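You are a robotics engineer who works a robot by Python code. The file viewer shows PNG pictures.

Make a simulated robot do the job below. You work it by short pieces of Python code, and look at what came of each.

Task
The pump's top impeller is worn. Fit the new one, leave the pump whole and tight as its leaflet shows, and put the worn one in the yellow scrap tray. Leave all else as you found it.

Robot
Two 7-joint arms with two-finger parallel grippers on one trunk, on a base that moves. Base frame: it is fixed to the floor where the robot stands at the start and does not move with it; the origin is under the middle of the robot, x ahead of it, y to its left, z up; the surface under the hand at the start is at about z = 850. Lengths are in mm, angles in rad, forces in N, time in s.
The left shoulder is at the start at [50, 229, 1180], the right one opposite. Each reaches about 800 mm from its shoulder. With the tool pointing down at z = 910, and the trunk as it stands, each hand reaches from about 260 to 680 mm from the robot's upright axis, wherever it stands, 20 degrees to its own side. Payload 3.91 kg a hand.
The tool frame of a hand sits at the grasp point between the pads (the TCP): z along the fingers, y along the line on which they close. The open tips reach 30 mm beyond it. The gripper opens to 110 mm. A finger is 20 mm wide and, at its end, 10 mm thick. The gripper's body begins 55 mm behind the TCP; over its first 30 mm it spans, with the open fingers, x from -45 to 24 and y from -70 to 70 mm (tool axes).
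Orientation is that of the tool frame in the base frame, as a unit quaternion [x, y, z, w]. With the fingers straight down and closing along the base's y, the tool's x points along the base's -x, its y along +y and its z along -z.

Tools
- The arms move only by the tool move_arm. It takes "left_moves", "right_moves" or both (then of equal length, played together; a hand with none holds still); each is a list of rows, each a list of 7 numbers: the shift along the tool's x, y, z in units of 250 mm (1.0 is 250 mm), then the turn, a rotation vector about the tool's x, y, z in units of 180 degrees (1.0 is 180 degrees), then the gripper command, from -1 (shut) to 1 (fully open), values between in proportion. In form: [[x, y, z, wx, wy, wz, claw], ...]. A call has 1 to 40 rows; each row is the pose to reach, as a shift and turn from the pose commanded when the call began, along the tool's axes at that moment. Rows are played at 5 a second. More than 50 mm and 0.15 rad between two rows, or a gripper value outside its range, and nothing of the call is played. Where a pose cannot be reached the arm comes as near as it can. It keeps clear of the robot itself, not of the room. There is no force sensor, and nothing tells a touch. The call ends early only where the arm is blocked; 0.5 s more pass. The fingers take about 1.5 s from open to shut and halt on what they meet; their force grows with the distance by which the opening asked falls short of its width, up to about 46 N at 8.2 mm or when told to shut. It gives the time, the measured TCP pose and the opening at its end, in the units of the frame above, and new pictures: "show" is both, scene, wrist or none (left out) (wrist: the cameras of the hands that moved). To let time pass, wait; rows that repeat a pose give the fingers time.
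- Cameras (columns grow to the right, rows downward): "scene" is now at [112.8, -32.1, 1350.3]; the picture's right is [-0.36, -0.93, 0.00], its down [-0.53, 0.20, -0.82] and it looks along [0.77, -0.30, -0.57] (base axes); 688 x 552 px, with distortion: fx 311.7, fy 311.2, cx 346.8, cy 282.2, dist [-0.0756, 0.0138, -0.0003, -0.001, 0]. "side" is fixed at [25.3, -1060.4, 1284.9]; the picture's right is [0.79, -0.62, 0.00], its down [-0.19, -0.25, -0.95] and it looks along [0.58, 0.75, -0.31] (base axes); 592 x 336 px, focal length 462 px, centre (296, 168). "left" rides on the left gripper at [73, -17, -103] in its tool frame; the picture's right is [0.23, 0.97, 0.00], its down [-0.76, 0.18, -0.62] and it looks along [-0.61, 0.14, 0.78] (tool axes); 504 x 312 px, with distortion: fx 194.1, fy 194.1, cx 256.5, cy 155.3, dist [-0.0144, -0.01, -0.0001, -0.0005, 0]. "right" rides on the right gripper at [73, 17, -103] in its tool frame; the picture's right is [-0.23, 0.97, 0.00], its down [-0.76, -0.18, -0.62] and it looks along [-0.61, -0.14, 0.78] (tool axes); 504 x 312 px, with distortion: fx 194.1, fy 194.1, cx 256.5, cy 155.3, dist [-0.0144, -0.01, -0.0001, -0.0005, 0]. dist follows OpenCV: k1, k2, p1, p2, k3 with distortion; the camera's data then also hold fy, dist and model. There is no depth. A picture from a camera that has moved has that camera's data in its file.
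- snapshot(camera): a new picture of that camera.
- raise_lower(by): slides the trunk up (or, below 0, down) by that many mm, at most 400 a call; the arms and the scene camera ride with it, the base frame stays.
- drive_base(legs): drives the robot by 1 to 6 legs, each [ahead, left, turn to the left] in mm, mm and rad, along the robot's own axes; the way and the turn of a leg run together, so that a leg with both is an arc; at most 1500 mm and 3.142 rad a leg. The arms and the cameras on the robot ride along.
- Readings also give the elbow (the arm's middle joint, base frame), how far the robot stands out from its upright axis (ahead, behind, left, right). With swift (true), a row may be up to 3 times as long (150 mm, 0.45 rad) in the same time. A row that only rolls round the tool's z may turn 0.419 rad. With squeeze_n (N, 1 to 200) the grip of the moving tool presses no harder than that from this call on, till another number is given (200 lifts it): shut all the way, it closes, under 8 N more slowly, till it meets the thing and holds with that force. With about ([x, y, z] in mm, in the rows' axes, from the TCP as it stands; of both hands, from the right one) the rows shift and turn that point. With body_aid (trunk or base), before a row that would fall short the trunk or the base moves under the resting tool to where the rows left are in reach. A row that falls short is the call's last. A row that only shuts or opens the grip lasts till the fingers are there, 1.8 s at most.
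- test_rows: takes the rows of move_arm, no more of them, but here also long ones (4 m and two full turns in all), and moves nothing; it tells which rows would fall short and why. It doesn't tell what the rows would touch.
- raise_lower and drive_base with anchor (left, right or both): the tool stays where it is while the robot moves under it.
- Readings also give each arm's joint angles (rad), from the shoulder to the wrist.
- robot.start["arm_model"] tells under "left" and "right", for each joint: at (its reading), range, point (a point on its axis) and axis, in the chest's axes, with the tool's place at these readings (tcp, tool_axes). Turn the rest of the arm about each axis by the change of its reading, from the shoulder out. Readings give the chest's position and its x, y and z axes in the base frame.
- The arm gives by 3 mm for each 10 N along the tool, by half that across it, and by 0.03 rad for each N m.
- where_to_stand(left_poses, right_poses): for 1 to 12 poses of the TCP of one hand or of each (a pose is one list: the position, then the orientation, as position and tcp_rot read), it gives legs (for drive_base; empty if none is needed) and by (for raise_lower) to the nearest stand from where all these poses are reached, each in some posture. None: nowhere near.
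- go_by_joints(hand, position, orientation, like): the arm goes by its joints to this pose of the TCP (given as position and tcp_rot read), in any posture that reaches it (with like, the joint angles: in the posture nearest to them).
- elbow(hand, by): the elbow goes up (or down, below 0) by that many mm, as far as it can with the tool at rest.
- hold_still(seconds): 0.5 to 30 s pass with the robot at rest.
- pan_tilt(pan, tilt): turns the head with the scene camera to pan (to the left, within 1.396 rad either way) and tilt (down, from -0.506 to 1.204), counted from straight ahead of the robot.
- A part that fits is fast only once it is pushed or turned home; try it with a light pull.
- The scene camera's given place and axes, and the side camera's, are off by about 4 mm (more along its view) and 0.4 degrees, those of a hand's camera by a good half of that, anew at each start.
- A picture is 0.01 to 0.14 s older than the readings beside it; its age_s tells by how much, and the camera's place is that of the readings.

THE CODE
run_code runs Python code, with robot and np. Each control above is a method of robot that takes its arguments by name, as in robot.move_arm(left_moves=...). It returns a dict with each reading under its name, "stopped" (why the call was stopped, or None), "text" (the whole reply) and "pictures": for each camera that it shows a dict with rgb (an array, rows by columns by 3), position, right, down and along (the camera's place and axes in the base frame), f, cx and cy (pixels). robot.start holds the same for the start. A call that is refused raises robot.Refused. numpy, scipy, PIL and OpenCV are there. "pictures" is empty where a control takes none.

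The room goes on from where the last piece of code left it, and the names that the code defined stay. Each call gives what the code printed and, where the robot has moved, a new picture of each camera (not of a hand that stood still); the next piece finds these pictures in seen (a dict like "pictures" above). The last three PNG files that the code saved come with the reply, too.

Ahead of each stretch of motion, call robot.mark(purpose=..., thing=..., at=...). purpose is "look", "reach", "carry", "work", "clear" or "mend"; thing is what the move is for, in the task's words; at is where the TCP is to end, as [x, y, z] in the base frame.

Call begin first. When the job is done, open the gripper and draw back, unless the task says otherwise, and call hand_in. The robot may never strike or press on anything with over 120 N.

Request:
begin()

```text
The code runs in /workdir/runs/start0.
clock: 0.0
left_position: [441.4, -7.6, 1219.4]
left_tcp_rot: [-0.001, 1.0, 0.0, 0.001]
left_grip_width: 110.2
left_joint angles: [2.347, 0.108, -1.944, 1.293, -0.764, 1.578, -2.103]
left_elbow: [275.2, 243.0, 1391.6]
right_position: [365.5, -311.9, 1145.9]
right_tcp_rot: [0.0, 1.0, 0.0, 0.0]
right_grip_width: 109.8
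right_joint angles: [-0.206, 2.255, 0.396, 2.005, -0.909, 1.405, -2.552]
right_elbow: [107.0, -462.8, 1371.5]
trunk travel left (down, up): [-400.0, 103.0]
robot x, y, heading: [0.2, 1.6, -0.002]
stands out: [488.0, 295.0, 313.0, 539.0]
chest position: [0.1, -0.3, 1179.5]
chest axes: [[1.0, 0.0, 0.0], [0.0, 1.0, 0.0], [0.0, 0.0, 1.0]]
head pan, tilt: [-0.367, 0.6]
at 0 s; pictures: scene, right, left, side
```

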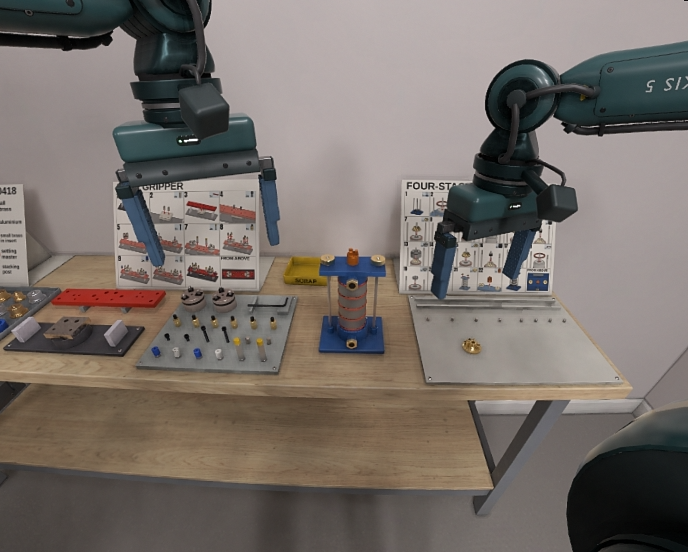

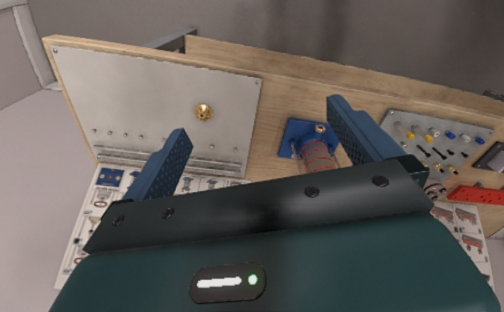

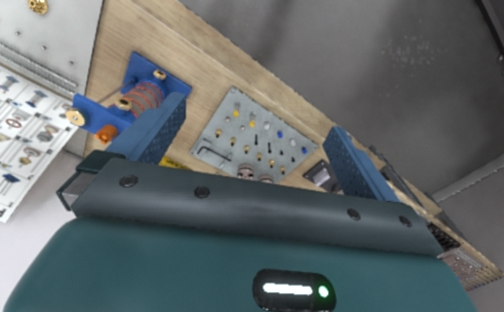

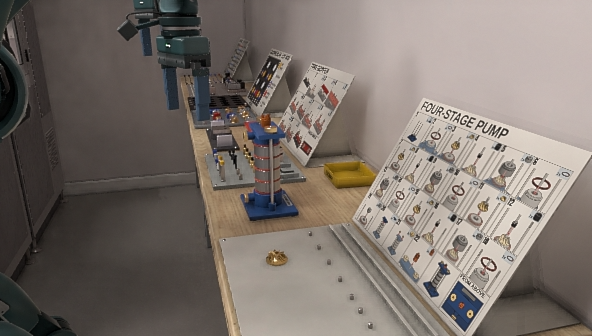

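```python
import cv2, json
from PIL import Image
S=robot.start
print(S.keys())
print(json.dumps(S['arm_model'],default=str)[:3000])
def crop(p,box,name,k=4):
    im=Image.fromarray(p['rgb'] if isinstance(p,dict) else p).crop(box)
    im=im.resize((im.width*k,im.height*k),Image.LANCZOS); im.save(name)
for k,p in S['pictures'].items():
    print(k,{a:b for a,b in p.items() if a!='rgb'},p['rgb'].shape)
crop(S['pictures']['side'],(340,85,592,336),'a.png',5)
crop(S['pictures']['scene'],(270,230,420,370),'b.png',7)
crop(S['pictures']['side'],(220,100,390,280),'c.png',6)
```

```text
dict_keys(['stopped', 'text', 'clock', 'left_position', 'left_tcp_rot', 'left_grip_width', 'left_joint angles', 'left_elbow', 'right_position', 'right_tcp_rot', 'right_grip_width', 'right_joint angles', 'right_elbow', 'trunk travel left (down, up)', 'robot x, y, heading', 'stands out', 'chest position', 'chest axes', 'head pan, tilt', 'pictures', 'arm_model'])
{"left": {"at": [2.34747, 0.10838, -1.94377, 1.29346, -0.76463, 1.57813, -2.10312], "range": [[-1.15192, 2.96706], [-0.40143, 2.56563], [-2.56563, 2.56563], [0.03491, 2.51327], [-2.86234, 2.86234], [-2.00713, 2.00713], [-3.00197, 3.00197]], "point": [[50.0, 164.6, 0.0], [50.0, 229.0, 0.0], [115.9, 239.1, 64.8], [276.4, 244.0, 212.2], [337.1, 168.5, 227.5], [440.9, -7.1, 229.2], [440.9, -7.1, 174.2]], "axis": [[0.0, -1.0, 0.0], [-0.7009, 0.0, 0.7133], [-0.7091, -0.1081, -0.6968], [0.6245, 0.3623, -0.6919], [-0.5089, 0.8608, -0.0086], [0.8608, 0.5089, 0.0006], [-0.0012, 0.0009, 1.0]], "slides": [false, false, false, false, false, false, false], "tcp": [441.1, -7.2, 39.2], "tool_axes": [[-1.0, -0.0015, -0.0012], [-0.0015, 1.0, -0.0009], [0.0012, -0.0009, -1.0]]}, "right": {"at": [-0.20543, 2.25462, 0.39706, 2.00626, -0.91019, 1.40447, -2.55185],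 "range": [[-1.15192, 2.96706], [-0.40143, 2.56563], [-2.56563, 2.56563], [0.03491, 2.51327], [-2.86234, 2.86234], [-2.00713, 2.00713], [-3.00197, 3.00197]], "point": [[50.0, -164.6, 0.0], [50.0, -229.0, 0.0], [62.0, -301.1, 57.5], [109.2, -464.4, 193.8], [198.4, -423.8, 190.1], [365.6, -311.9, 156.3], [365.6, -311.9, 101.3]], "axis": [[0.0, -1.0, 0.0], [-0.979, 0.0, 0.2039], [0.1288, -0.7752, 0.6185], [-0.2327, 0.5826, 0.7787], [0.8197, 0.5484, -0.1653], [-0.5561, 0.8311, -0.0001], [0.0003, 0.0001, -1.0]], "slides": [false, false, false, false, false, false, false], "tcp": [365.6, -311.9, -33.7], "tool_axes": [[-1.0, 0.0001, -0.0003], [0.0001, 1.0, 0.0001], [0.0003, 0.0001, -1.0]]}}
scene {'position': array([ 112.8,  -32.1, 1350.3]), 'right': array([-0.359 , -0.9333,  0.    ]), 'down': array([-0.5278,  0.203 , -0.8247]), 'along': array([ 0.7698, -0.2961, -0.5655]), 'f': 311.7, 'cx': 346.8, 'cy': 282.2, 'fy': 311.2, 'dist': array([-0.0756,  0.0138, -0.0003, -0.001 ,  0.    ]), 'model': 'radial', 'age_s': 0.043} (552, 688, 3)
right {'position': array([ 292.8, -294.9, 1249.8]), 'right': array([0.2266, 0.974 , 0.    ]), 'down': array([ 0.7612, -0.177 ,  0.6239]), 'along': array([ 0.6077, -0.1414, -0.7815]), 'f': 194.1, 'cx': 256.5, 'cy': 155.3, 'fy': 194.1, 'dist': array([-0.0144, -0.01  , -0.0001, -0.0005,  0.    ]), 'model': 'radial', 'age_s': 0.033} (312, 504, 3)
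left {'position': array([ 370.1,  -24.9, 1321. ]), 'right': array([-0.2276,  0.9738, -0.0028]), 'down': array([0.7601, 0.1794, 0.6245]), 'along': array([ 0.6087,  0.14  , -0.781 ]), 'f': 194.1, 'cx': 256.5, 'cy': 155.3, 'fy': 194.1, 'dist': array([-0.0144, -0.01  , -0.0001, -0.0005,  0.    ]), 'model': 'radial', 'age_s': 0.056} (312, 504, 3)
side {'position': array([   25.3, -1060.4,  1284.9]), 'right': array([ 0.7882, -0.6154,  0.    ]), 'down': array([-0.1933, -0.2476, -0.9494]), 'along': array([ 0.5842,  0.7483, -0.3142]), 'f': 461.6, 'cx': 296.0, 'cy': 168.0, 'age_s': 0.095} (336, 592, 3)
at 0 s; pictures: a.png, b.png, c.png
```

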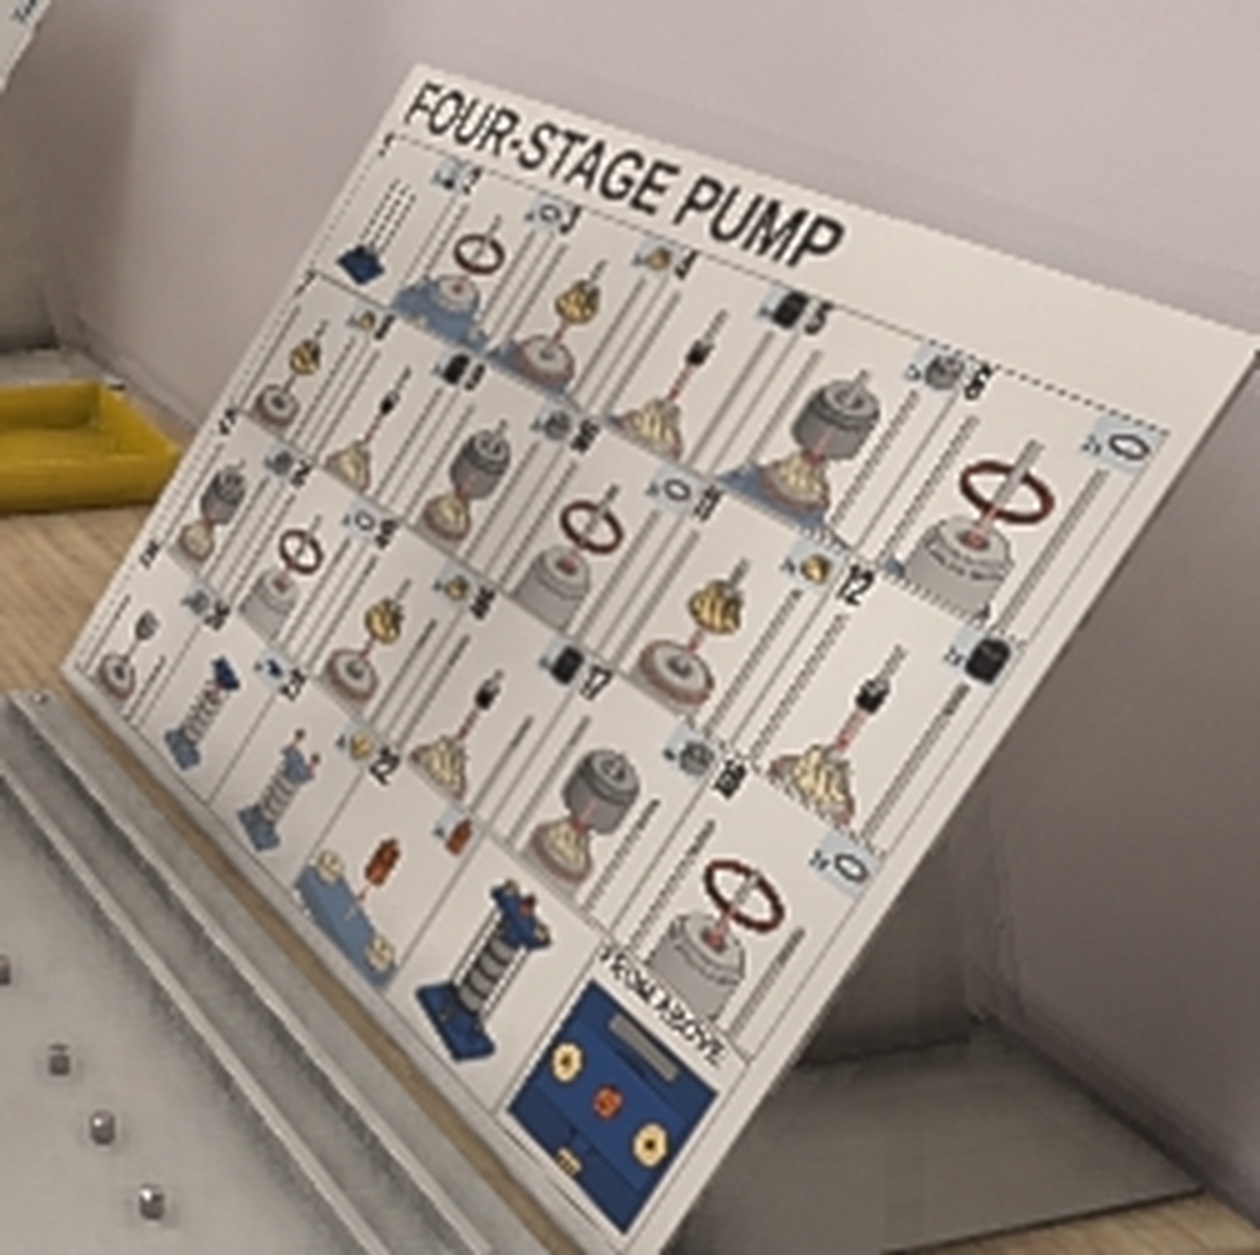

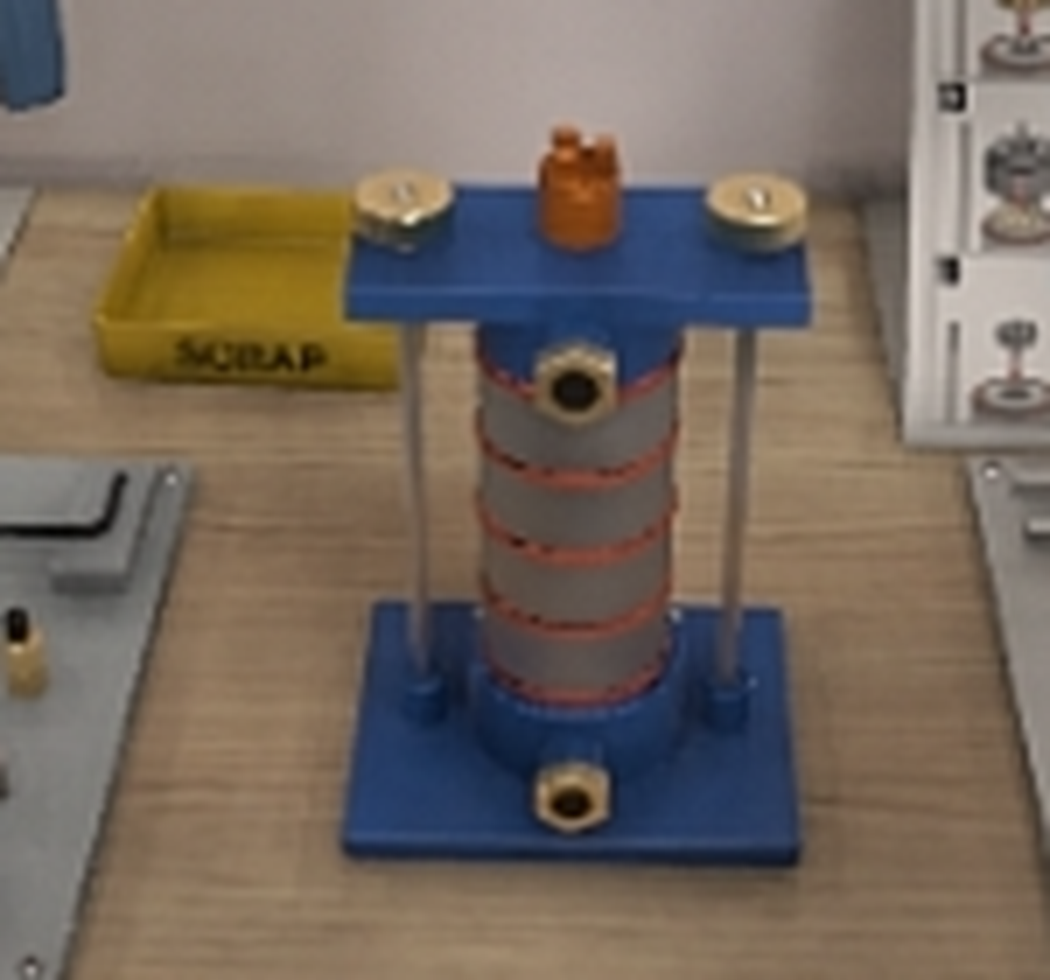

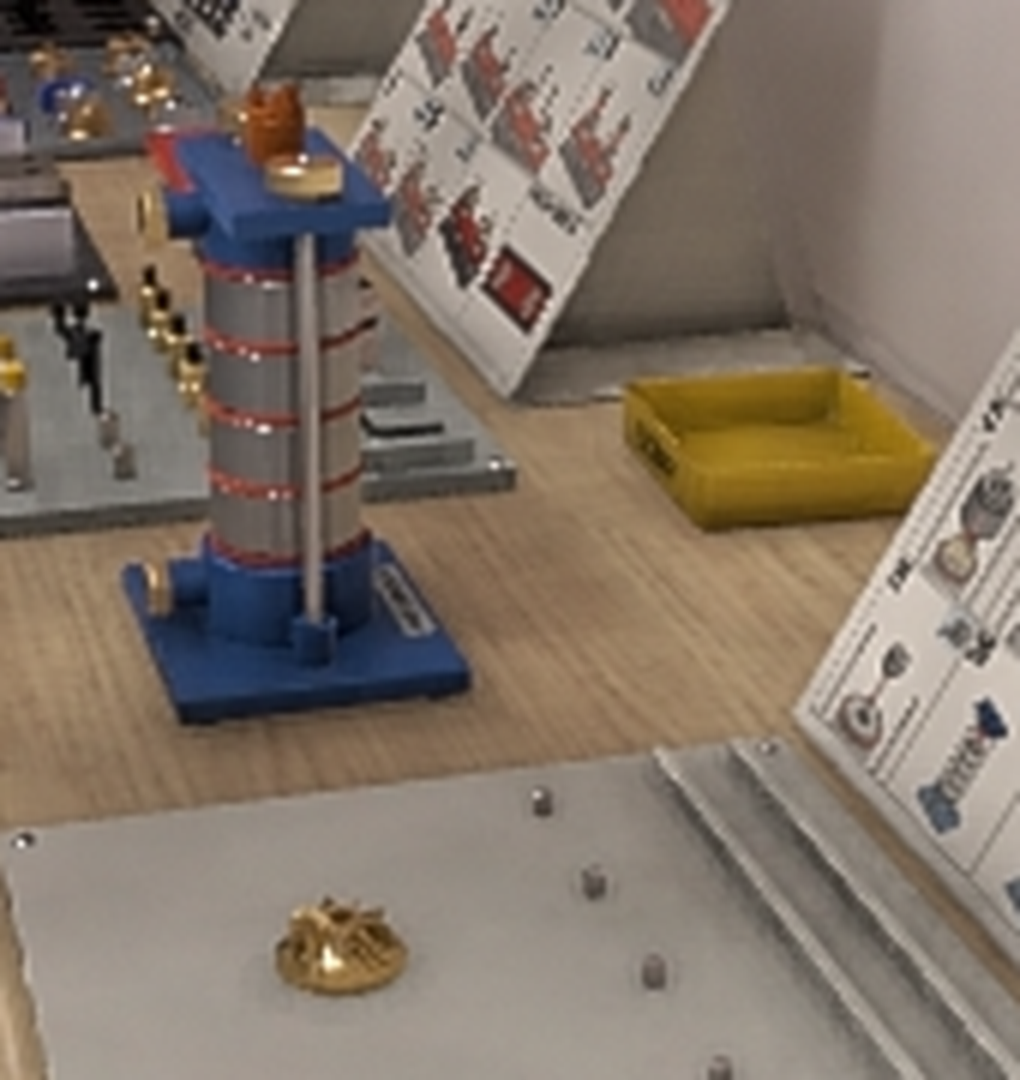

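```python
from scipy.spatial.transform import Rotation as Rot
np.set_printoptions(precision=2,suppress=True,linewidth=160)
def Kmat(p): return np.array([[p['f'],0,p['cx']],[0,p.get('fy',p['f']),p['cy']],[0,0,1.]])
def Rcam(p): return np.array([p['right'],p['down'],p['along']],float)
def ray(p,u,v):
    d=p.get('dist',None)
    if d is None: d=np.zeros(5)
    x=cv2.undistortPointsIter(np.array([[[u,v]]],float),Kmat(p),np.array(d,float),None,None,(3,50,1e-9))[0,0]
    r=Rcam(p).T@np.array([x[0],x[1],1.]); return np.array(p['position'],float),r/np.linalg.norm(r)
def onz(p,u,v,z):
    o,r=ray(p,u,v); return o+r*(z-o[2])/r[2]
def proj(p,X):
    X=np.atleast_2d(np.array(X,float)); c=(X-p['position'])@Rcam(p).T
    d=p.get('dist',None)
    if d is None: d=np.zeros(5)
    return cv2.projectPoints(c,np.zeros(3),np.zeros(3),Kmat(p),np.array(d,float))[0][:,0]
def tri(*obs):
    A=np.zeros((3,3));b=np.zeros(3);rs=[]
    for p,u,v in obs:
        o,r=ray(p,u,v);M=np.eye(3)-np.outer(r,r);A+=M;b+=M@o;rs.append((o,M))
    X=np.linalg.solve(A,b); return X,[round(float(np.linalg.norm(M@(X-o))),2) for o,M in rs]
P0=S['pictures'];sc=P0['scene'];sd=P0['side']
def B(x,y): return (sc,270+x/7-.5,230+y/7-.5)
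def C(x,y): return (sd,220+x/6-.5,100+y/6-.5)
print('nutR top',tri(B(757,198),C(304,165)))
print('coupl top',tri(B(580,155),C(275,95)))
print('base FR top',tri(B(800,848),C(178,705)))
print('base BR top',tri(B(783,610),C(470,675)))
print('base FL top',tri(B(345,843),C(123,568)))
print('head FR top',tri(B(810,298),C(228,215)))
print('head BR top',tri(B(800,190),C(390,203)))
print('port top',tri(B(574,385),C(147,213)))
print('port bot',tri(B(572,797),C(155,588)))
print('imp',tri((sc,471,344),C(340,935)))
print('tray FL top',tri(B(97,320),C(625,382)))
print('tray BL top',tri(B(158,188),C(838,368)))
for nm,uv in dict(tFL=(0,376),tFR=(632,391),plFL=(426,383),plFR=(624,383),plBL=(408,296),plBR=(556,298),tBR=(553,256)).items(): print(nm,onz(sc,*uv,850))
crop(sc,(390,170,640,400),'a.png',5)
crop(P0['right'],(40,30,400,230),'b.png',4)
crop(P0['left'],(0,0,220,220),'c.png',5)
```

```text
nutR top (array([ 570.87, -270.62, 1057.36]), [2.33, 2.33])
coupl top (array([ 588.71, -225.99, 1071.68]), [3.62, 3.62])
base FR top (array([ 511.87, -268.49,  864.68]), [2.15, 2.15])
base BR top (array([ 612.73, -312.45,  864.25]), [2.29, 2.29])
base FL top (array([ 564.7 , -142.12,  864.86]), [3.56, 3.56])
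head FR top (array([ 538.07, -270.96, 1044.53]), [2.16, 2.16])
head BR top (array([ 590.75, -294.48, 1044.82]), [2.71, 2.71])
port top (array([ 543.7 , -206.59, 1030.53]), [3.3, 3.3])
port bot (array([ 541.13, -206.2 ,  882.71]), [3.02, 3.02])
imp (array([ 455.17, -449.3 ,  869.34]), [1.73, 1.73])
tray FL top (array([ 850.32, -127.36,  883.74]), [4.47, 4.47])
tray BL top (array([ 945.61, -173.49,  883.56]), [4.49, 4.49])
tFL [729.08 506.53 850.  ]
tFR [ 237.43 -682.52  850.  ]
plFL [ 414.27 -313.25  850.  ]
plFR [ 256.63 -686.97  850.  ]
plBL [ 674.04 -423.39  850.  ]
plBR [ 517.05 -800.16  850.  ]
tBR [ 690.02 -998.34  850.  ]
at 0 s; pictures: a.png, b.png, c.png
```

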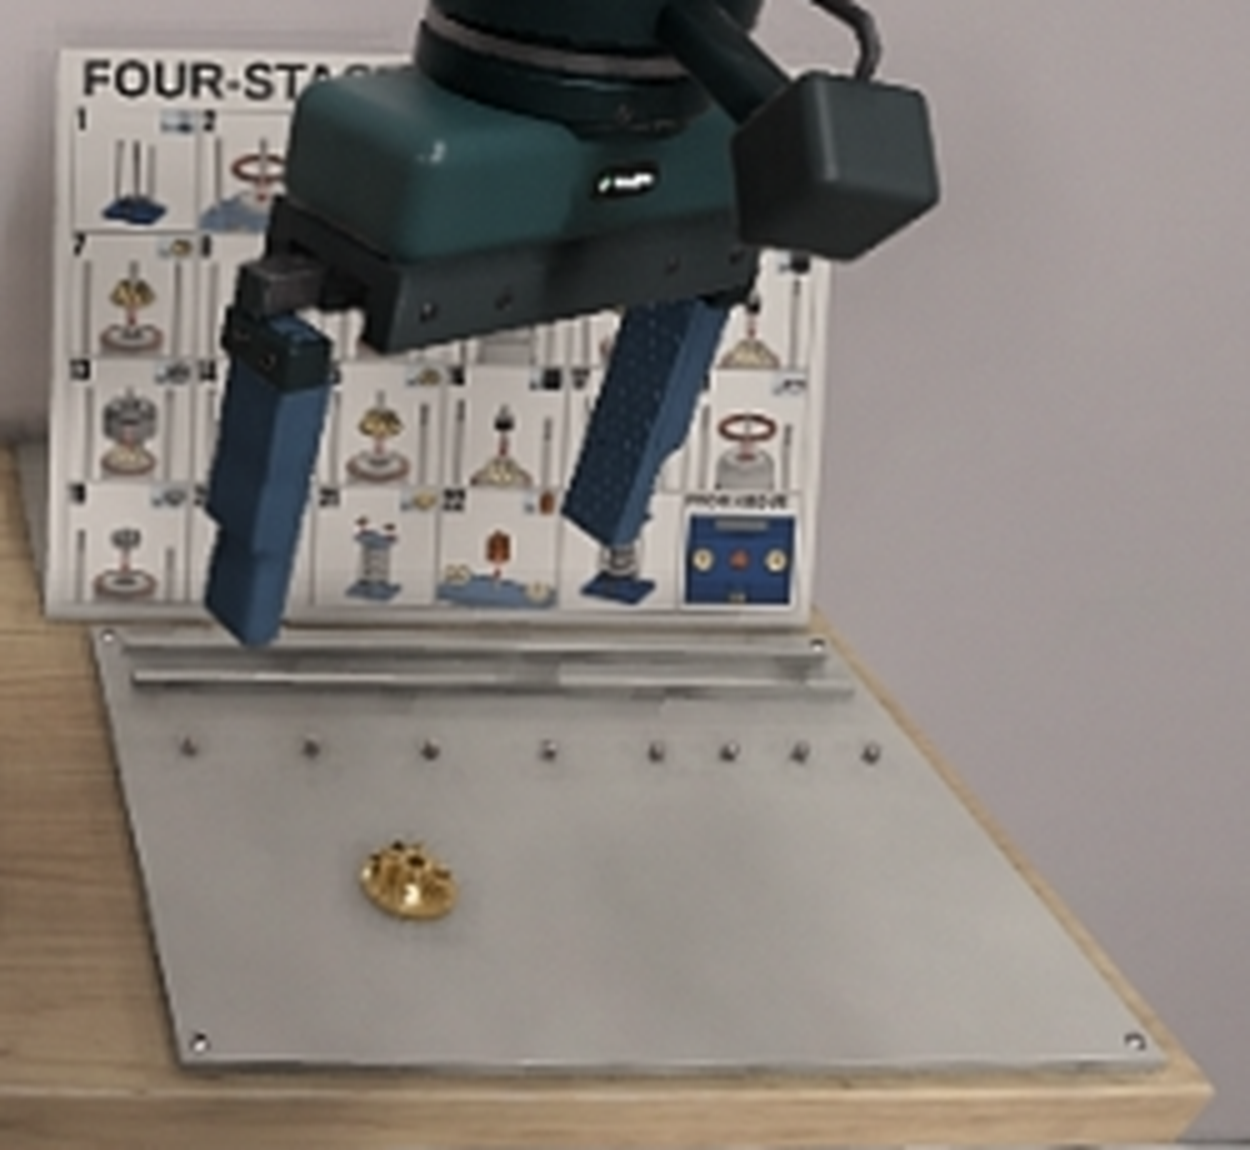

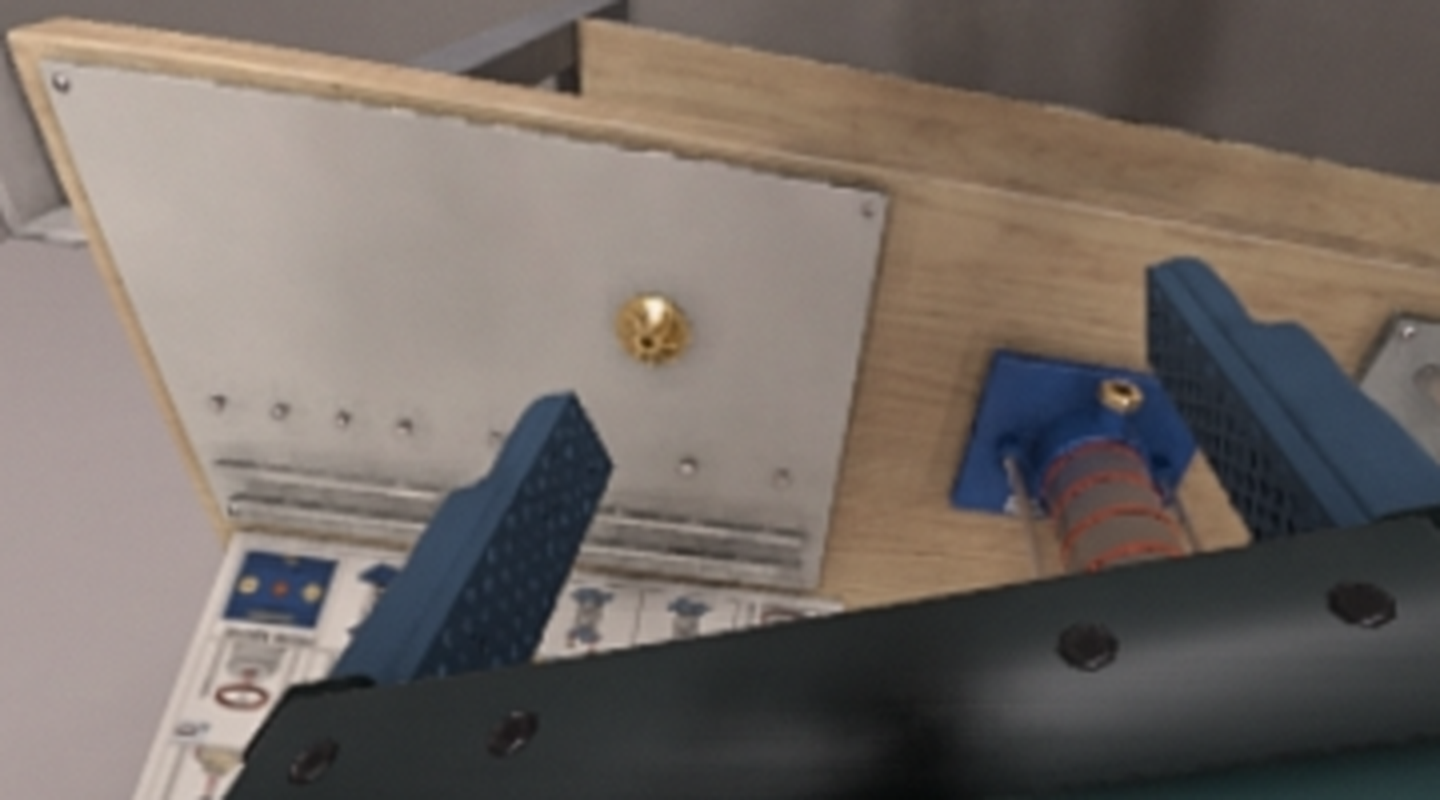

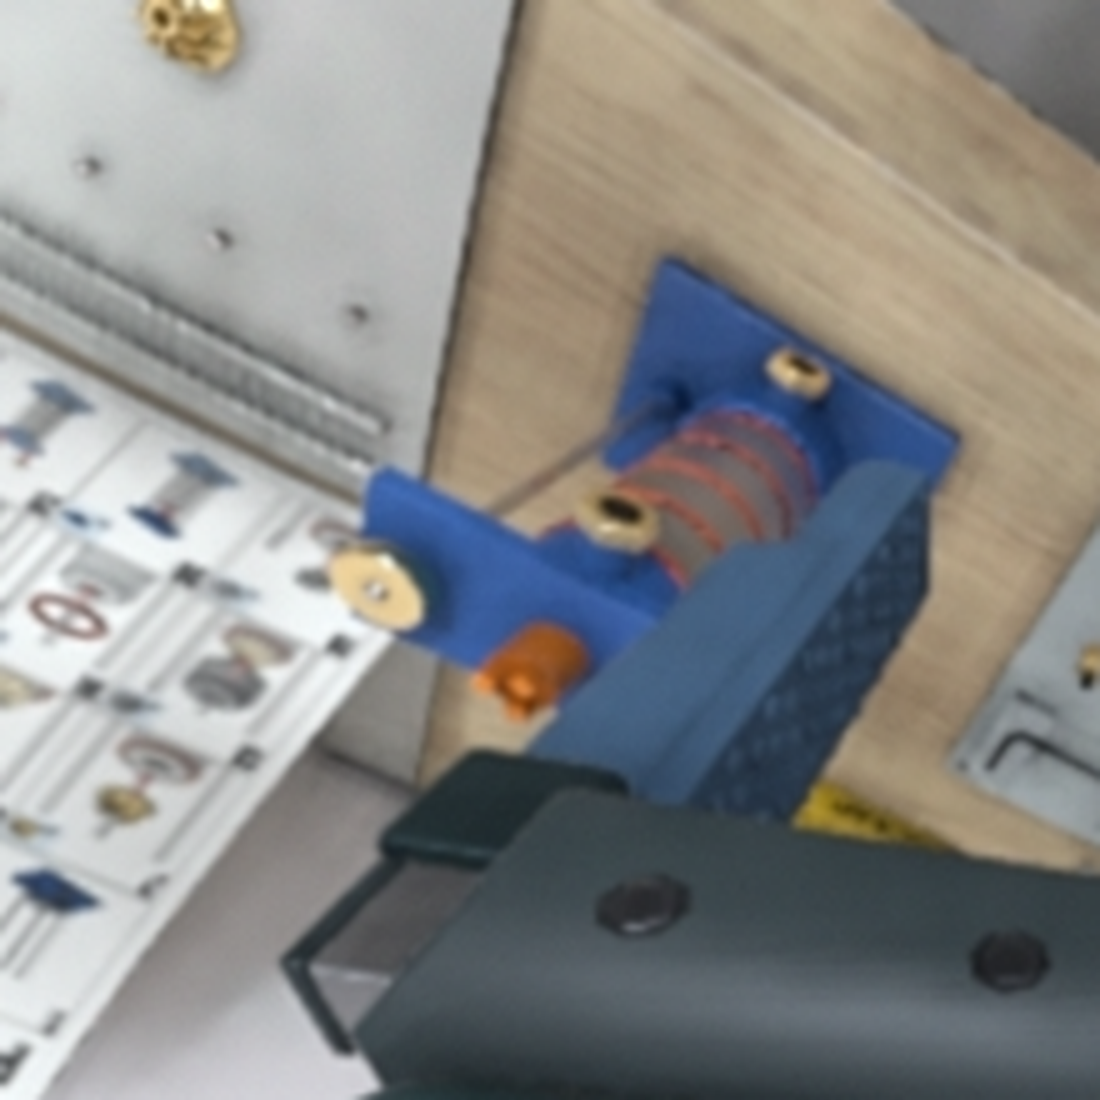

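```python
from scipy.optimize import least_squares
AM=S['arm_model']
def FK(side,q,all=False):
    m=AM[side];R=np.eye(3);t=np.zeros(3);pts=[]
    for i in range(7):
        a=np.array(m['axis'][i],float);a/=np.linalg.norm(a);p=np.array(m['point'][i],float)
        pts.append(R@p+t)
        Ri=Rot.from_rotvec(a*(q[i]-m['at'][i])).as_matrix()
        t=R@(p-Ri@p)+t;R=R@Ri
    T=R@np.array(m['tcp'])+t;Ro=R@np.array(m['tool_axes']).T
    return (T,Ro,pts) if all else (T,Ro)
def Rz(a): return Rot.from_rotvec([0,0,a]).as_matrix()
RD=np.diag([-1.,1,-1])
def IK(side,p,R,q0,w=3):
    lo,hi=np.array(AM[side]['range']).T;q0=np.clip(np.array(q0,float),lo+1e-3,hi-1e-3)
    def f(q):
        T,Ro=FK(side,q);return np.r_[T-p,300*Rot.from_matrix(Ro@R.T).as_rotvec(),w*(q-q0)[:6]]
    r=least_squares(f,q0,bounds=(lo,hi));return r.x,np.linalg.norm(r.fun[:6])
H=-0.395
U=np.array([np.cos(H),np.sin(H),0]);V=np.array([-np.sin(H),np.cos(H),0]);Z=np.array([0,0,1.])
def uv(p): return np.array([p@U,p@V,p[2]])
def W(u,v,z): return u*U+v*V+z*Z
for nm,q in dict(pump=[588,-224,1045],imp=[455,-449,860],trayFL=[850,-127,883],plFL=[414,-313,850],plBL=[674,-423,850],tFR=[237,-682,850],tFL=[729,506,850]).items(): print(nm,uv(np.array(q,float)))
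print('tray FR',uv(onz(sd,*C(700,484)[1:],880)),'tray FL',uv(onz(sd,*C(625,382)[1:],880)),'BL',uv(onz(sd,*C(838,368)[1:],880)))
print('pegs',[uv(onz(sc,390+x/5-.5,170+y/5-.5,856)) for x,y in [(189,748),(311,748),(430,750),(548,751),(656,752)]])
for u0,v0 in [(120,0),(120,60),(130,100)]:
  print('stand',u0,v0)
  for nm,(u,v,z,ps) in dict(top=(629,18,1130,-90),low=(629,18,1020,-90),nutL=(629,66,1076,0),imp=(592,-241,885,-90),front=(535,-180,885,-90),far=(660,-330,885,-90)).items():
    q,e=IK('right',np.array([u-u0,v-v0,z-1180.]),Rz(np.radians(ps))@RD,AM['right']['at'][:6]+[-2.5-np.radians(ps)])
    print(' ',nm,q,round(e,1),FK('right',q,True)[2][3])
for z in (885,1130):
  r=robot.where_to_stand(right_poses=[list(W(629,18,z))+list(Rot.from_matrix(Rz(H-np.pi/2)@RD).as_quat())]);print(r['text'])
```

```text
pump [ 628.92   19.52 1045.  ]
imp [ 592.74 -239.34  860.  ]
trayFL [833.42 209.87 883.  ]
plFL [ 502.57 -129.59  850.  ]
plBL [ 784.87 -131.07  850.  ]
tFR [ 481.19 -538.28  850.  ]
tFL [478.15 747.56 850.  ]
tray FR [828.85  86.69 880.  ] tray FL [843.85 232.4  880.  ] BL [951.3 226.2 880. ]
pegs [array([ 685.39, -164.09,  856.  ]), array([ 686.53, -223.58,  856.  ]), array([ 686.06, -281.75,  856.  ]), array([ 686.2 , -340.24,  856.  ]), array([ 686.18, -394.39,  856.  ])]
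stand 120 0
  top [-1.15  2.57  1.44  1.74 -1.22  1.39 -0.42] 128.4 [ 298.37 -381.22  107.78]
  low [-1.15  2.57  1.2   1.83 -1.28  1.14 -0.41] 134.2 [ 299.68 -382.22  103.25]
  nutL [-1.15  2.57  1.34  1.83 -1.25  1.21 -1.94] 165.0 [ 299.03 -381.54  105.8 ]
  imp [-1.15  2.57  0.58  1.69 -1.21  0.83 -0.78] 0.4 [ 299.73 -388.6    92.95]
  front [-1.15  2.57  0.68  1.94 -1.43  0.84 -0.42] 8.1 [ 300.04 -387.29   94.33]
  far [-1.15  2.57  0.43  1.37 -0.88  0.83 -1.26] 14.3 [ 298.98 -390.91   90.94]
stand 120 60
  top [-1.15  2.57  1.43  1.67 -1.22  1.48 -0.49] 84.4 [ 298.44 -381.24  107.58]
  low [-1.15  2.57  1.17  1.77 -1.26  1.2  -0.48] 90.0 [ 299.8  -382.43  102.64]
  nutL [-1.15  2.57  1.32  1.77 -1.24  1.28 -2.  ] 119.2 [ 299.12 -381.61  105.48]
  imp [-1.08  2.5   0.44  1.66 -1.11  0.78 -0.97] 0.0 [ 282.32 -407.95  102.38]
  front [-1.04  2.54  0.47  1.93 -1.32  0.73 -0.6 ] 0.1 [ 284.36 -396.64  115.96]
  far [-1.15  2.57  0.28  1.25 -0.68  0.82 -1.5 ] 8.8 [ 298.02 -393.22   89.41]
stand 130 100
  top [-1.15  2.57  1.43  1.63 -1.22  1.55 -0.53] 51.6 [ 298.46 -381.25  107.54]
  low [-1.15  2.57  1.15  1.74 -1.26  1.24 -0.52] 57.2 [ 299.88 -382.57  102.24]
  nutL [-1.15  2.57  1.31  1.75 -1.24  1.34 -2.03] 85.4 [ 299.16 -381.64  105.34]
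  imp [-1.05  2.41  0.39  1.67 -1.13  0.79 -1.06] 0.0 [ 262.64 -431.59  101.08]
  front [-1.    2.42  0.41  1.96 -1.36  0.74 -0.68] 0.1 [ 260.51 -426.9   114.01]
  far [-1.15  2.57  0.16  1.19 -0.52  0.82 -1.68] 3.7 [ 297.07 -395.18   88.42]
legs: [[75.0, 0.0, 0.0]]
by: 0.0
legs: [[75.0, 0.0, 0.0]]
by: 0.0
at 0 s; pictures: scene, side
```

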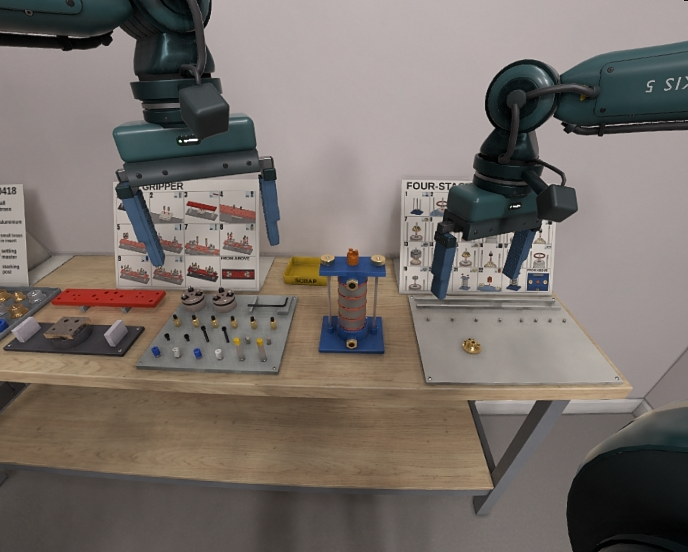

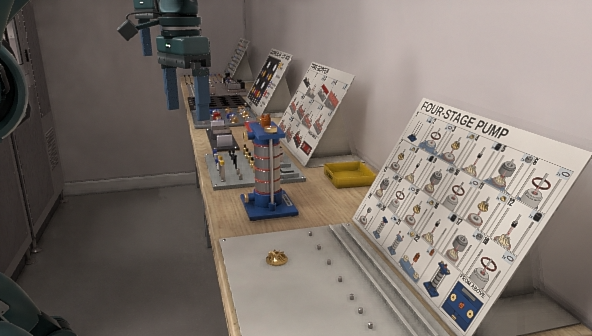

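```python
rng=np.random.default_rng(0)
def IKm(side,p,R,q0):
    lo,hi=np.array(AM[side]['range']).T;q0=np.clip(np.array(q0,float),lo+1e-2,hi-1e-2)
    def f(q):
        T,Ro=FK(side,q);m=np.minimum(q-lo,hi-q)[:6]
        return np.r_[T-p,300*Rot.from_matrix(Ro@R.T).as_rotvec(),5*np.maximum(0,.5-m),.3*(q-q0)[:6]]
    r=least_squares(f,q0,bounds=(lo,hi),max_nfev=60);q=r.x
    return q,np.linalg.norm(r.fun[:6]),np.minimum(q-lo,hi-q)[:6].min()
poses=dict(top=(629,18,1130,-90),low=(629,18,1020,-90),nutL=(629,66,1076,-90),imp=(592,-241,885,-90),front=(535,-180,885,-90),far=(640,-330,885,-90))
for (u0,v0,h,tz) in [(130,200,H,1180),(130,150,H,1180),(130,60,-0.15,1180),(130,40,H,1180)]:
  print('stand',u0,v0,h)
  for br,q0 in dict(A=AM['right']['at'][:6]+[-1],B=[2.0,0.5,-1.8,1.4,-0.8,1.4,-1]).items():
   for nm,(u,v,z,ps) in poses.items():
    p=Rz(-h)@(W(u,v,z)-W(u0,v0,tz))
    q,e,m=IKm('right',p,Rz(H-h+np.radians(ps))@RD,q0)
    print(' ',br,nm,q,round(e,1),round(m,2),FK('right',q,True)[2][3])
```

```text
stand 130 200 -0.395
  A top [-0.95  2.57  1.1   1.51 -1.06  1.51 -0.78] 0.1 0.0 [ 275.35 -382.92  148.33]
  A low [-1.09  2.57  0.96  1.61 -1.16  1.26 -0.73] 0.1 0.0 [ 293.18 -384.07  115.29]
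  A nutL [-1.15  2.57  1.26  1.6  -1.23  1.46 -0.61] 15.3 0.0 [ 299.43 -381.9   104.32]
  A imp [-1.03  2.26  0.31  1.49 -1.04  0.84 -1.39] 0.1 0.12 [ 232.08 -465.01   87.32]
  A front [-0.9   2.19  0.28  1.85 -1.32  0.81 -1.02] 0.0 0.25 [ 206.98 -478.09   98.95]
  A far [-1.15  2.46  0.    1.06 -0.34  0.85 -1.98] 12.6 0.0 [ 278.94 -423.05   80.06]
  B top [ 2.19  0.57 -2.05  1.5  -1.06  1.51 -0.78] 0.0 0.5 [ 275.15 -382.53  149.04]
  B low [ 1.98  0.61 -2.07  1.61 -1.24  1.32 -0.7 ] 0.0 0.5 [ 295.41 -392.91   96.88]
  B nutL [ 2.06  0.49 -2.    1.53 -1.13  1.41 -0.66] 0.0 0.56 [ 303.15 -358.86  124.6 ]
  B imp [ 1.68  1.16 -2.07  1.49 -1.49  1.18 -1.26] 0.0 0.5 [ 190.45 -505.96    6.5 ]
  B front [ 1.7   1.26 -2.07  1.85 -1.64  1.2  -0.98] 0.0 0.5 [ 161.9  -518.71    4.83]
  B far [ 1.61  1.   -2.07  0.96 -1.27  1.21 -1.68] 0.0 0.5 [ 231.37 -481.13   -3.21]
stand 130 150 -0.395
  A top [-1.15  2.57  1.41  1.55 -1.23  1.62 -0.61] 17.7 0.0 [ 298.57 -381.3   107.2 ]
  A low [-1.15  2.57  1.1   1.67 -1.24  1.28 -0.61] 23.4 0.0 [ 300.   -382.88  101.47]
  A nutL [-1.15  2.57  1.29  1.68 -1.23  1.4  -0.53] 49.4 0.0 [ 299.28 -381.74  104.9 ]
  A imp [-1.04  2.3   0.38  1.59 -1.12  0.83 -1.21] 0.1 0.11 [ 242.68 -455.19   90.48]
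  A front [-0.97  2.27  0.38  1.92 -1.38  0.81 -0.84] 0.0 0.18 [ 229.09 -462.27   99.93]
  A far [-1.15  2.47  0.13  1.15 -0.52  0.84 -1.79] 0.3 0.0 [ 281.63 -419.24   81.45]
  B top [ 2.15  0.46 -1.99  1.47 -1.05  1.51 -0.7 ] 0.0 0.5 [ 293.51 -351.31  149.07]
  B low [ 1.97  0.48 -2.05  1.57 -1.2   1.31 -0.62] 0.0 0.52 [ 313.73 -357.66  101.82]
  B nutL [ 2.04  0.36 -1.98  1.47 -1.1   1.4  -0.59] 0.0 0.58 [ 318.16 -320.67  127.14]
  B imp [ 1.69  1.1  -2.07  1.59 -1.52  1.18 -1.1 ] 0.0 0.5 [ 205.06 -497.99    8.7 ]
  B front [ 1.69  1.16 -2.07  1.92 -1.66  1.19 -0.81] 0.0 0.5 [ 189.15 -506.6     7.36]
  B far [ 1.64  1.01 -2.07  1.14 -1.34  1.19 -1.49] 0.0 0.5 [ 229.25 -482.65    2.52]
stand 130 60 -0.15
  A top [-0.92  2.57  1.11  1.61 -1.04  1.49 -0.44] 0.1 0.0 [ 270.57 -382.86  155.41]
  A low [-1.07  2.57  0.99  1.71 -1.18  1.24 -0.38] 0.1 0.0 [ 291.56 -383.85  118.93]
  A nutL [-1.15  2.57  1.28  1.67 -1.23  1.45 -0.3 ] 21.2 0.0 [ 299.32 -381.78  104.75]
  A imp [-0.77  2.1   0.14  1.91 -1.38  0.81 -0.81] 0.0 0.38 [ 174.78 -495.39   99.73]
  A front [-0.81  2.13  0.21  2.17 -1.61  0.81 -0.42] 0.0 0.34 [ 184.72 -489.7   101.8 ]
  A far [-0.8   2.08  0.06  1.59 -1.1   0.82 -1.26] 0.0 0.35 [ 173.59 -498.48   92.64]
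  B top [ 2.19  0.59 -2.    1.61 -1.07  1.51 -0.43] 0.0 0.5 [ 273.03 -385.32  149.33]
  B low [ 2.    0.61 -2.06  1.71 -1.25  1.31 -0.35] 0.0 0.51 [ 294.17 -392.01  101.42]
  B nutL [ 2.06  0.47 -1.99  1.58 -1.13  1.4  -0.35] 0.0 0.58 [ 305.1  -352.14  127.41]
  B imp [ 1.7   1.39 -2.07  1.91 -1.68  1.22 -0.79] 0.0 0.5 [ 123.64 -530.75    0.26]
  B front [ 1.67  1.36 -2.07  2.17 -1.79  1.23 -0.48] 0.0 0.34 [ 132.88 -528.34   -1.27]
  B far [ 1.71  1.4  -2.07  1.59 -1.55  1.21 -1.15] 0.0 0.5 [ 120.07 -531.6     0.2 ]
stand 130 40 -0.395
  A top [-1.15  2.57  1.44  1.71 -1.22  1.46 -0.45] 94.7 0.0 [ 298.36 -381.22  107.81]
  A low [-1.15  2.57  1.18  1.81 -1.27  1.18 -0.44] 100.3 0.0 [ 299.74 -382.32  102.96]
  A nutL [-1.15  2.57  1.33  1.81 -1.25  1.26 -0.39] 130.4 0.0 [ 299.05 -381.56  105.72]
  A imp [-1.13  2.45  0.56  1.72 -1.25  0.84 -0.84] 0.1 0.02 [ 279.01 -418.53   90.05]
  A front [-1.12  2.48  0.61  1.97 -1.45  0.83 -0.48] 0.1 0.03 [ 284.3  -409.44   94.99]
  A far [-1.15  2.45  0.44  1.4  -0.96  0.86 -1.29] 0.1 0.0 [ 280.49 -420.04   82.8 ]
  B top [ 2.09  0.17 -1.92  1.28 -1.01  1.51 -0.58] 0.0 0.5 [ 320.61 -263.9   148.42]
  B low [ 1.93  0.18 -2.01  1.38 -1.14  1.3  -0.51] 0.0 0.56 [ 341.08 -267.76  101.22]
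  B nutL [ 1.9   0.07 -1.79  1.22 -1.19  1.51 -0.48] 0.0 0.47 [ 345.12 -232.1    96.8 ]
  B imp [ 1.69  0.91 -2.07  1.72 -1.56  1.16 -0.78] 0.0 0.5 [ 254.19 -462.62   14.31]
  B front [ 1.68  0.88 -2.07  1.97 -1.67  1.17 -0.47] 0.0 0.5 [ 261.78 -455.74   14.69]
  B far [ 1.67  0.93 -2.07  1.4  -1.43  1.17 -1.14] 0.0 0.5 [ 249.49 -466.88    9.66]
at 0 s; pictures: none, as the robot has not moved
```

```python
robot.mark(purpose="reach",thing="pump",at=[float(x) for x in W(500,-242,1146)])
r=robot.drive_base(legs=[[147,42,H]])
print(r['text'])
L=r
```

```text
clock: 1.9
left_position: [554.5, -166.7, 1218.9]
left_tcp_rot: [0.197, 0.98, 0.0, 0.001]
left_grip_width: 110.2
left_joint angles: [2.347, 0.108, -1.944, 1.293, -0.764, 1.578, -2.103]
left_elbow: [500.2, 128.2, 1391.2]
right_position: [365.2, -415.4, 1146.5]
right_tcp_rot: [0.198, 0.98, 0.001, 0.0]
right_grip_width: 109.8
right_joint angles: [-0.206, 2.255, 0.396, 2.005, -0.911, 1.405, -2.552]
right_elbow: [70.8, -457.2, 1373.2]
trunk travel left (down, up): [-400.0, 103.0]
robot x, y, heading: [151.6, 14.0, -0.399]
stands out: [488.0, 295.0, 313.0, 539.0]
chest position: [149.0, 11.3, 1180.8]
chest axes: [[0.9218, -0.3877, -0.0004], [0.3877, 0.9218, 0.0001], [0.0003, -0.0002, 1.0]]
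head pan, tilt: [-0.367, 0.6]
at 2 s; pictures: scene, right, left, side
```

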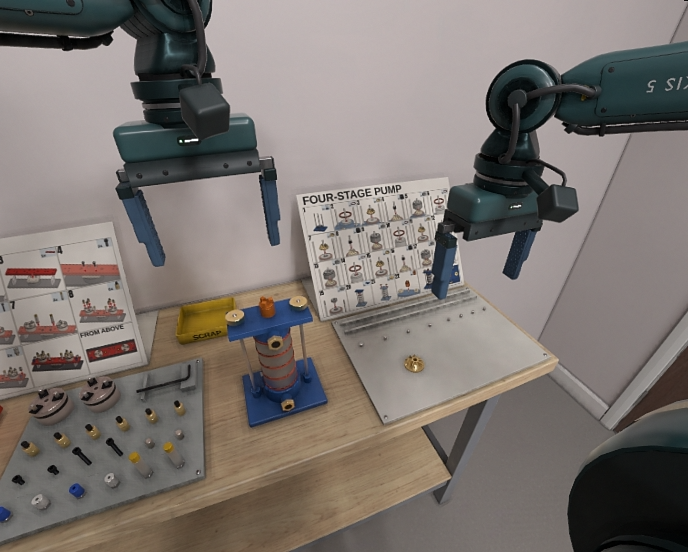

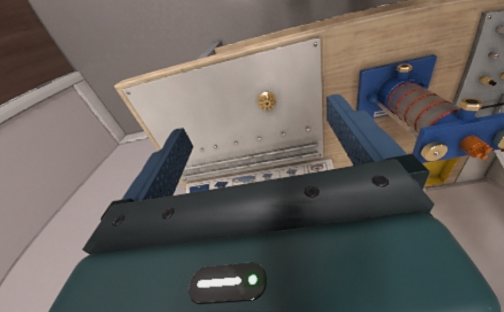

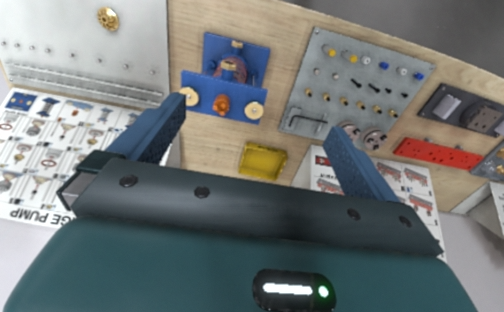

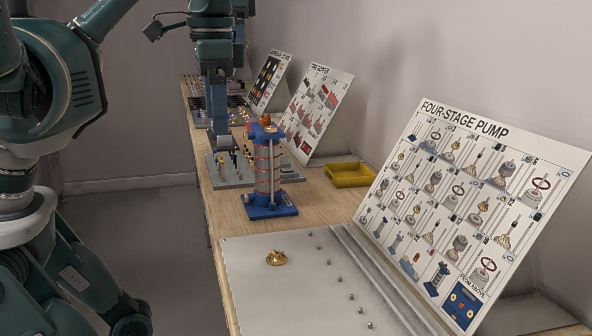

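```python
P1=dict(seen)
from PIL import ImageDraw
def zoom(p,box,k,name=None,pts=None,grid=10):
    a=p['rgb'] if isinstance(p,dict) else p
    x0,y0,x1,y1=box
    im=Image.fromarray(a).crop(box).resize(((x1-x0)*k,(y1-y0)*k),Image.BICUBIC)
    d=ImageDraw.Draw(im)
    if grid:
        for x in range((x0//grid+1)*grid,x1,grid):
            X=(x-x0+.5)*k;d.line([X,0,X,6],fill=(0,255,0));d.text((X+2,6),str(x),fill=(0,255,0))
        for y in range((y0//grid+1)*grid,y1,grid):
            Y=(y-y0+.5)*k;d.line([0,Y,6,Y],fill=(0,255,0));d.text((8,Y-5),str(y),fill=(0,255,0))
    if pts is not None:
        for u,v in np.atleast_2d(pts):
            X=(u-x0+.5)*k;Y=(v-y0+.5)*k;d.ellipse([X-1.5,Y-1.5,X+1.5,Y+1.5],fill=(0,255,0))
    if name: im.save(name)
    return im
def side_by(ims,name):
    w=sum(i.width for i in ims);h=max(i.height for i in ims);o=Image.new('RGB',(w,h));x=0
    for i in ims:o.paste(i,(x,0));x+=i.width
    o.save(name)
zoom(P1['scene'],(210,280,350,440),7,'a.png')
zoom(P1['left'],(170,20,290,140),9,'b.png')
zoom(P1['right'],(350,45,504,185),8,'c.png')
for k in P1: print(k,P1[k]['position'],P1[k]['along'])
```

```text
scene [ 241.7  -61.3 1350.2] [ 0.59 -0.57 -0.57]
right [ 304.8 -372.4 1250. ] [ 0.5  -0.37 -0.78]
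left [ 480.3 -152.5 1321.6] [ 0.62 -0.11 -0.78]
side [   25.3 -1060.4  1284.9] [ 0.58  0.75 -0.31]
at 2 s; pictures: a.png, b.png, c.png
```

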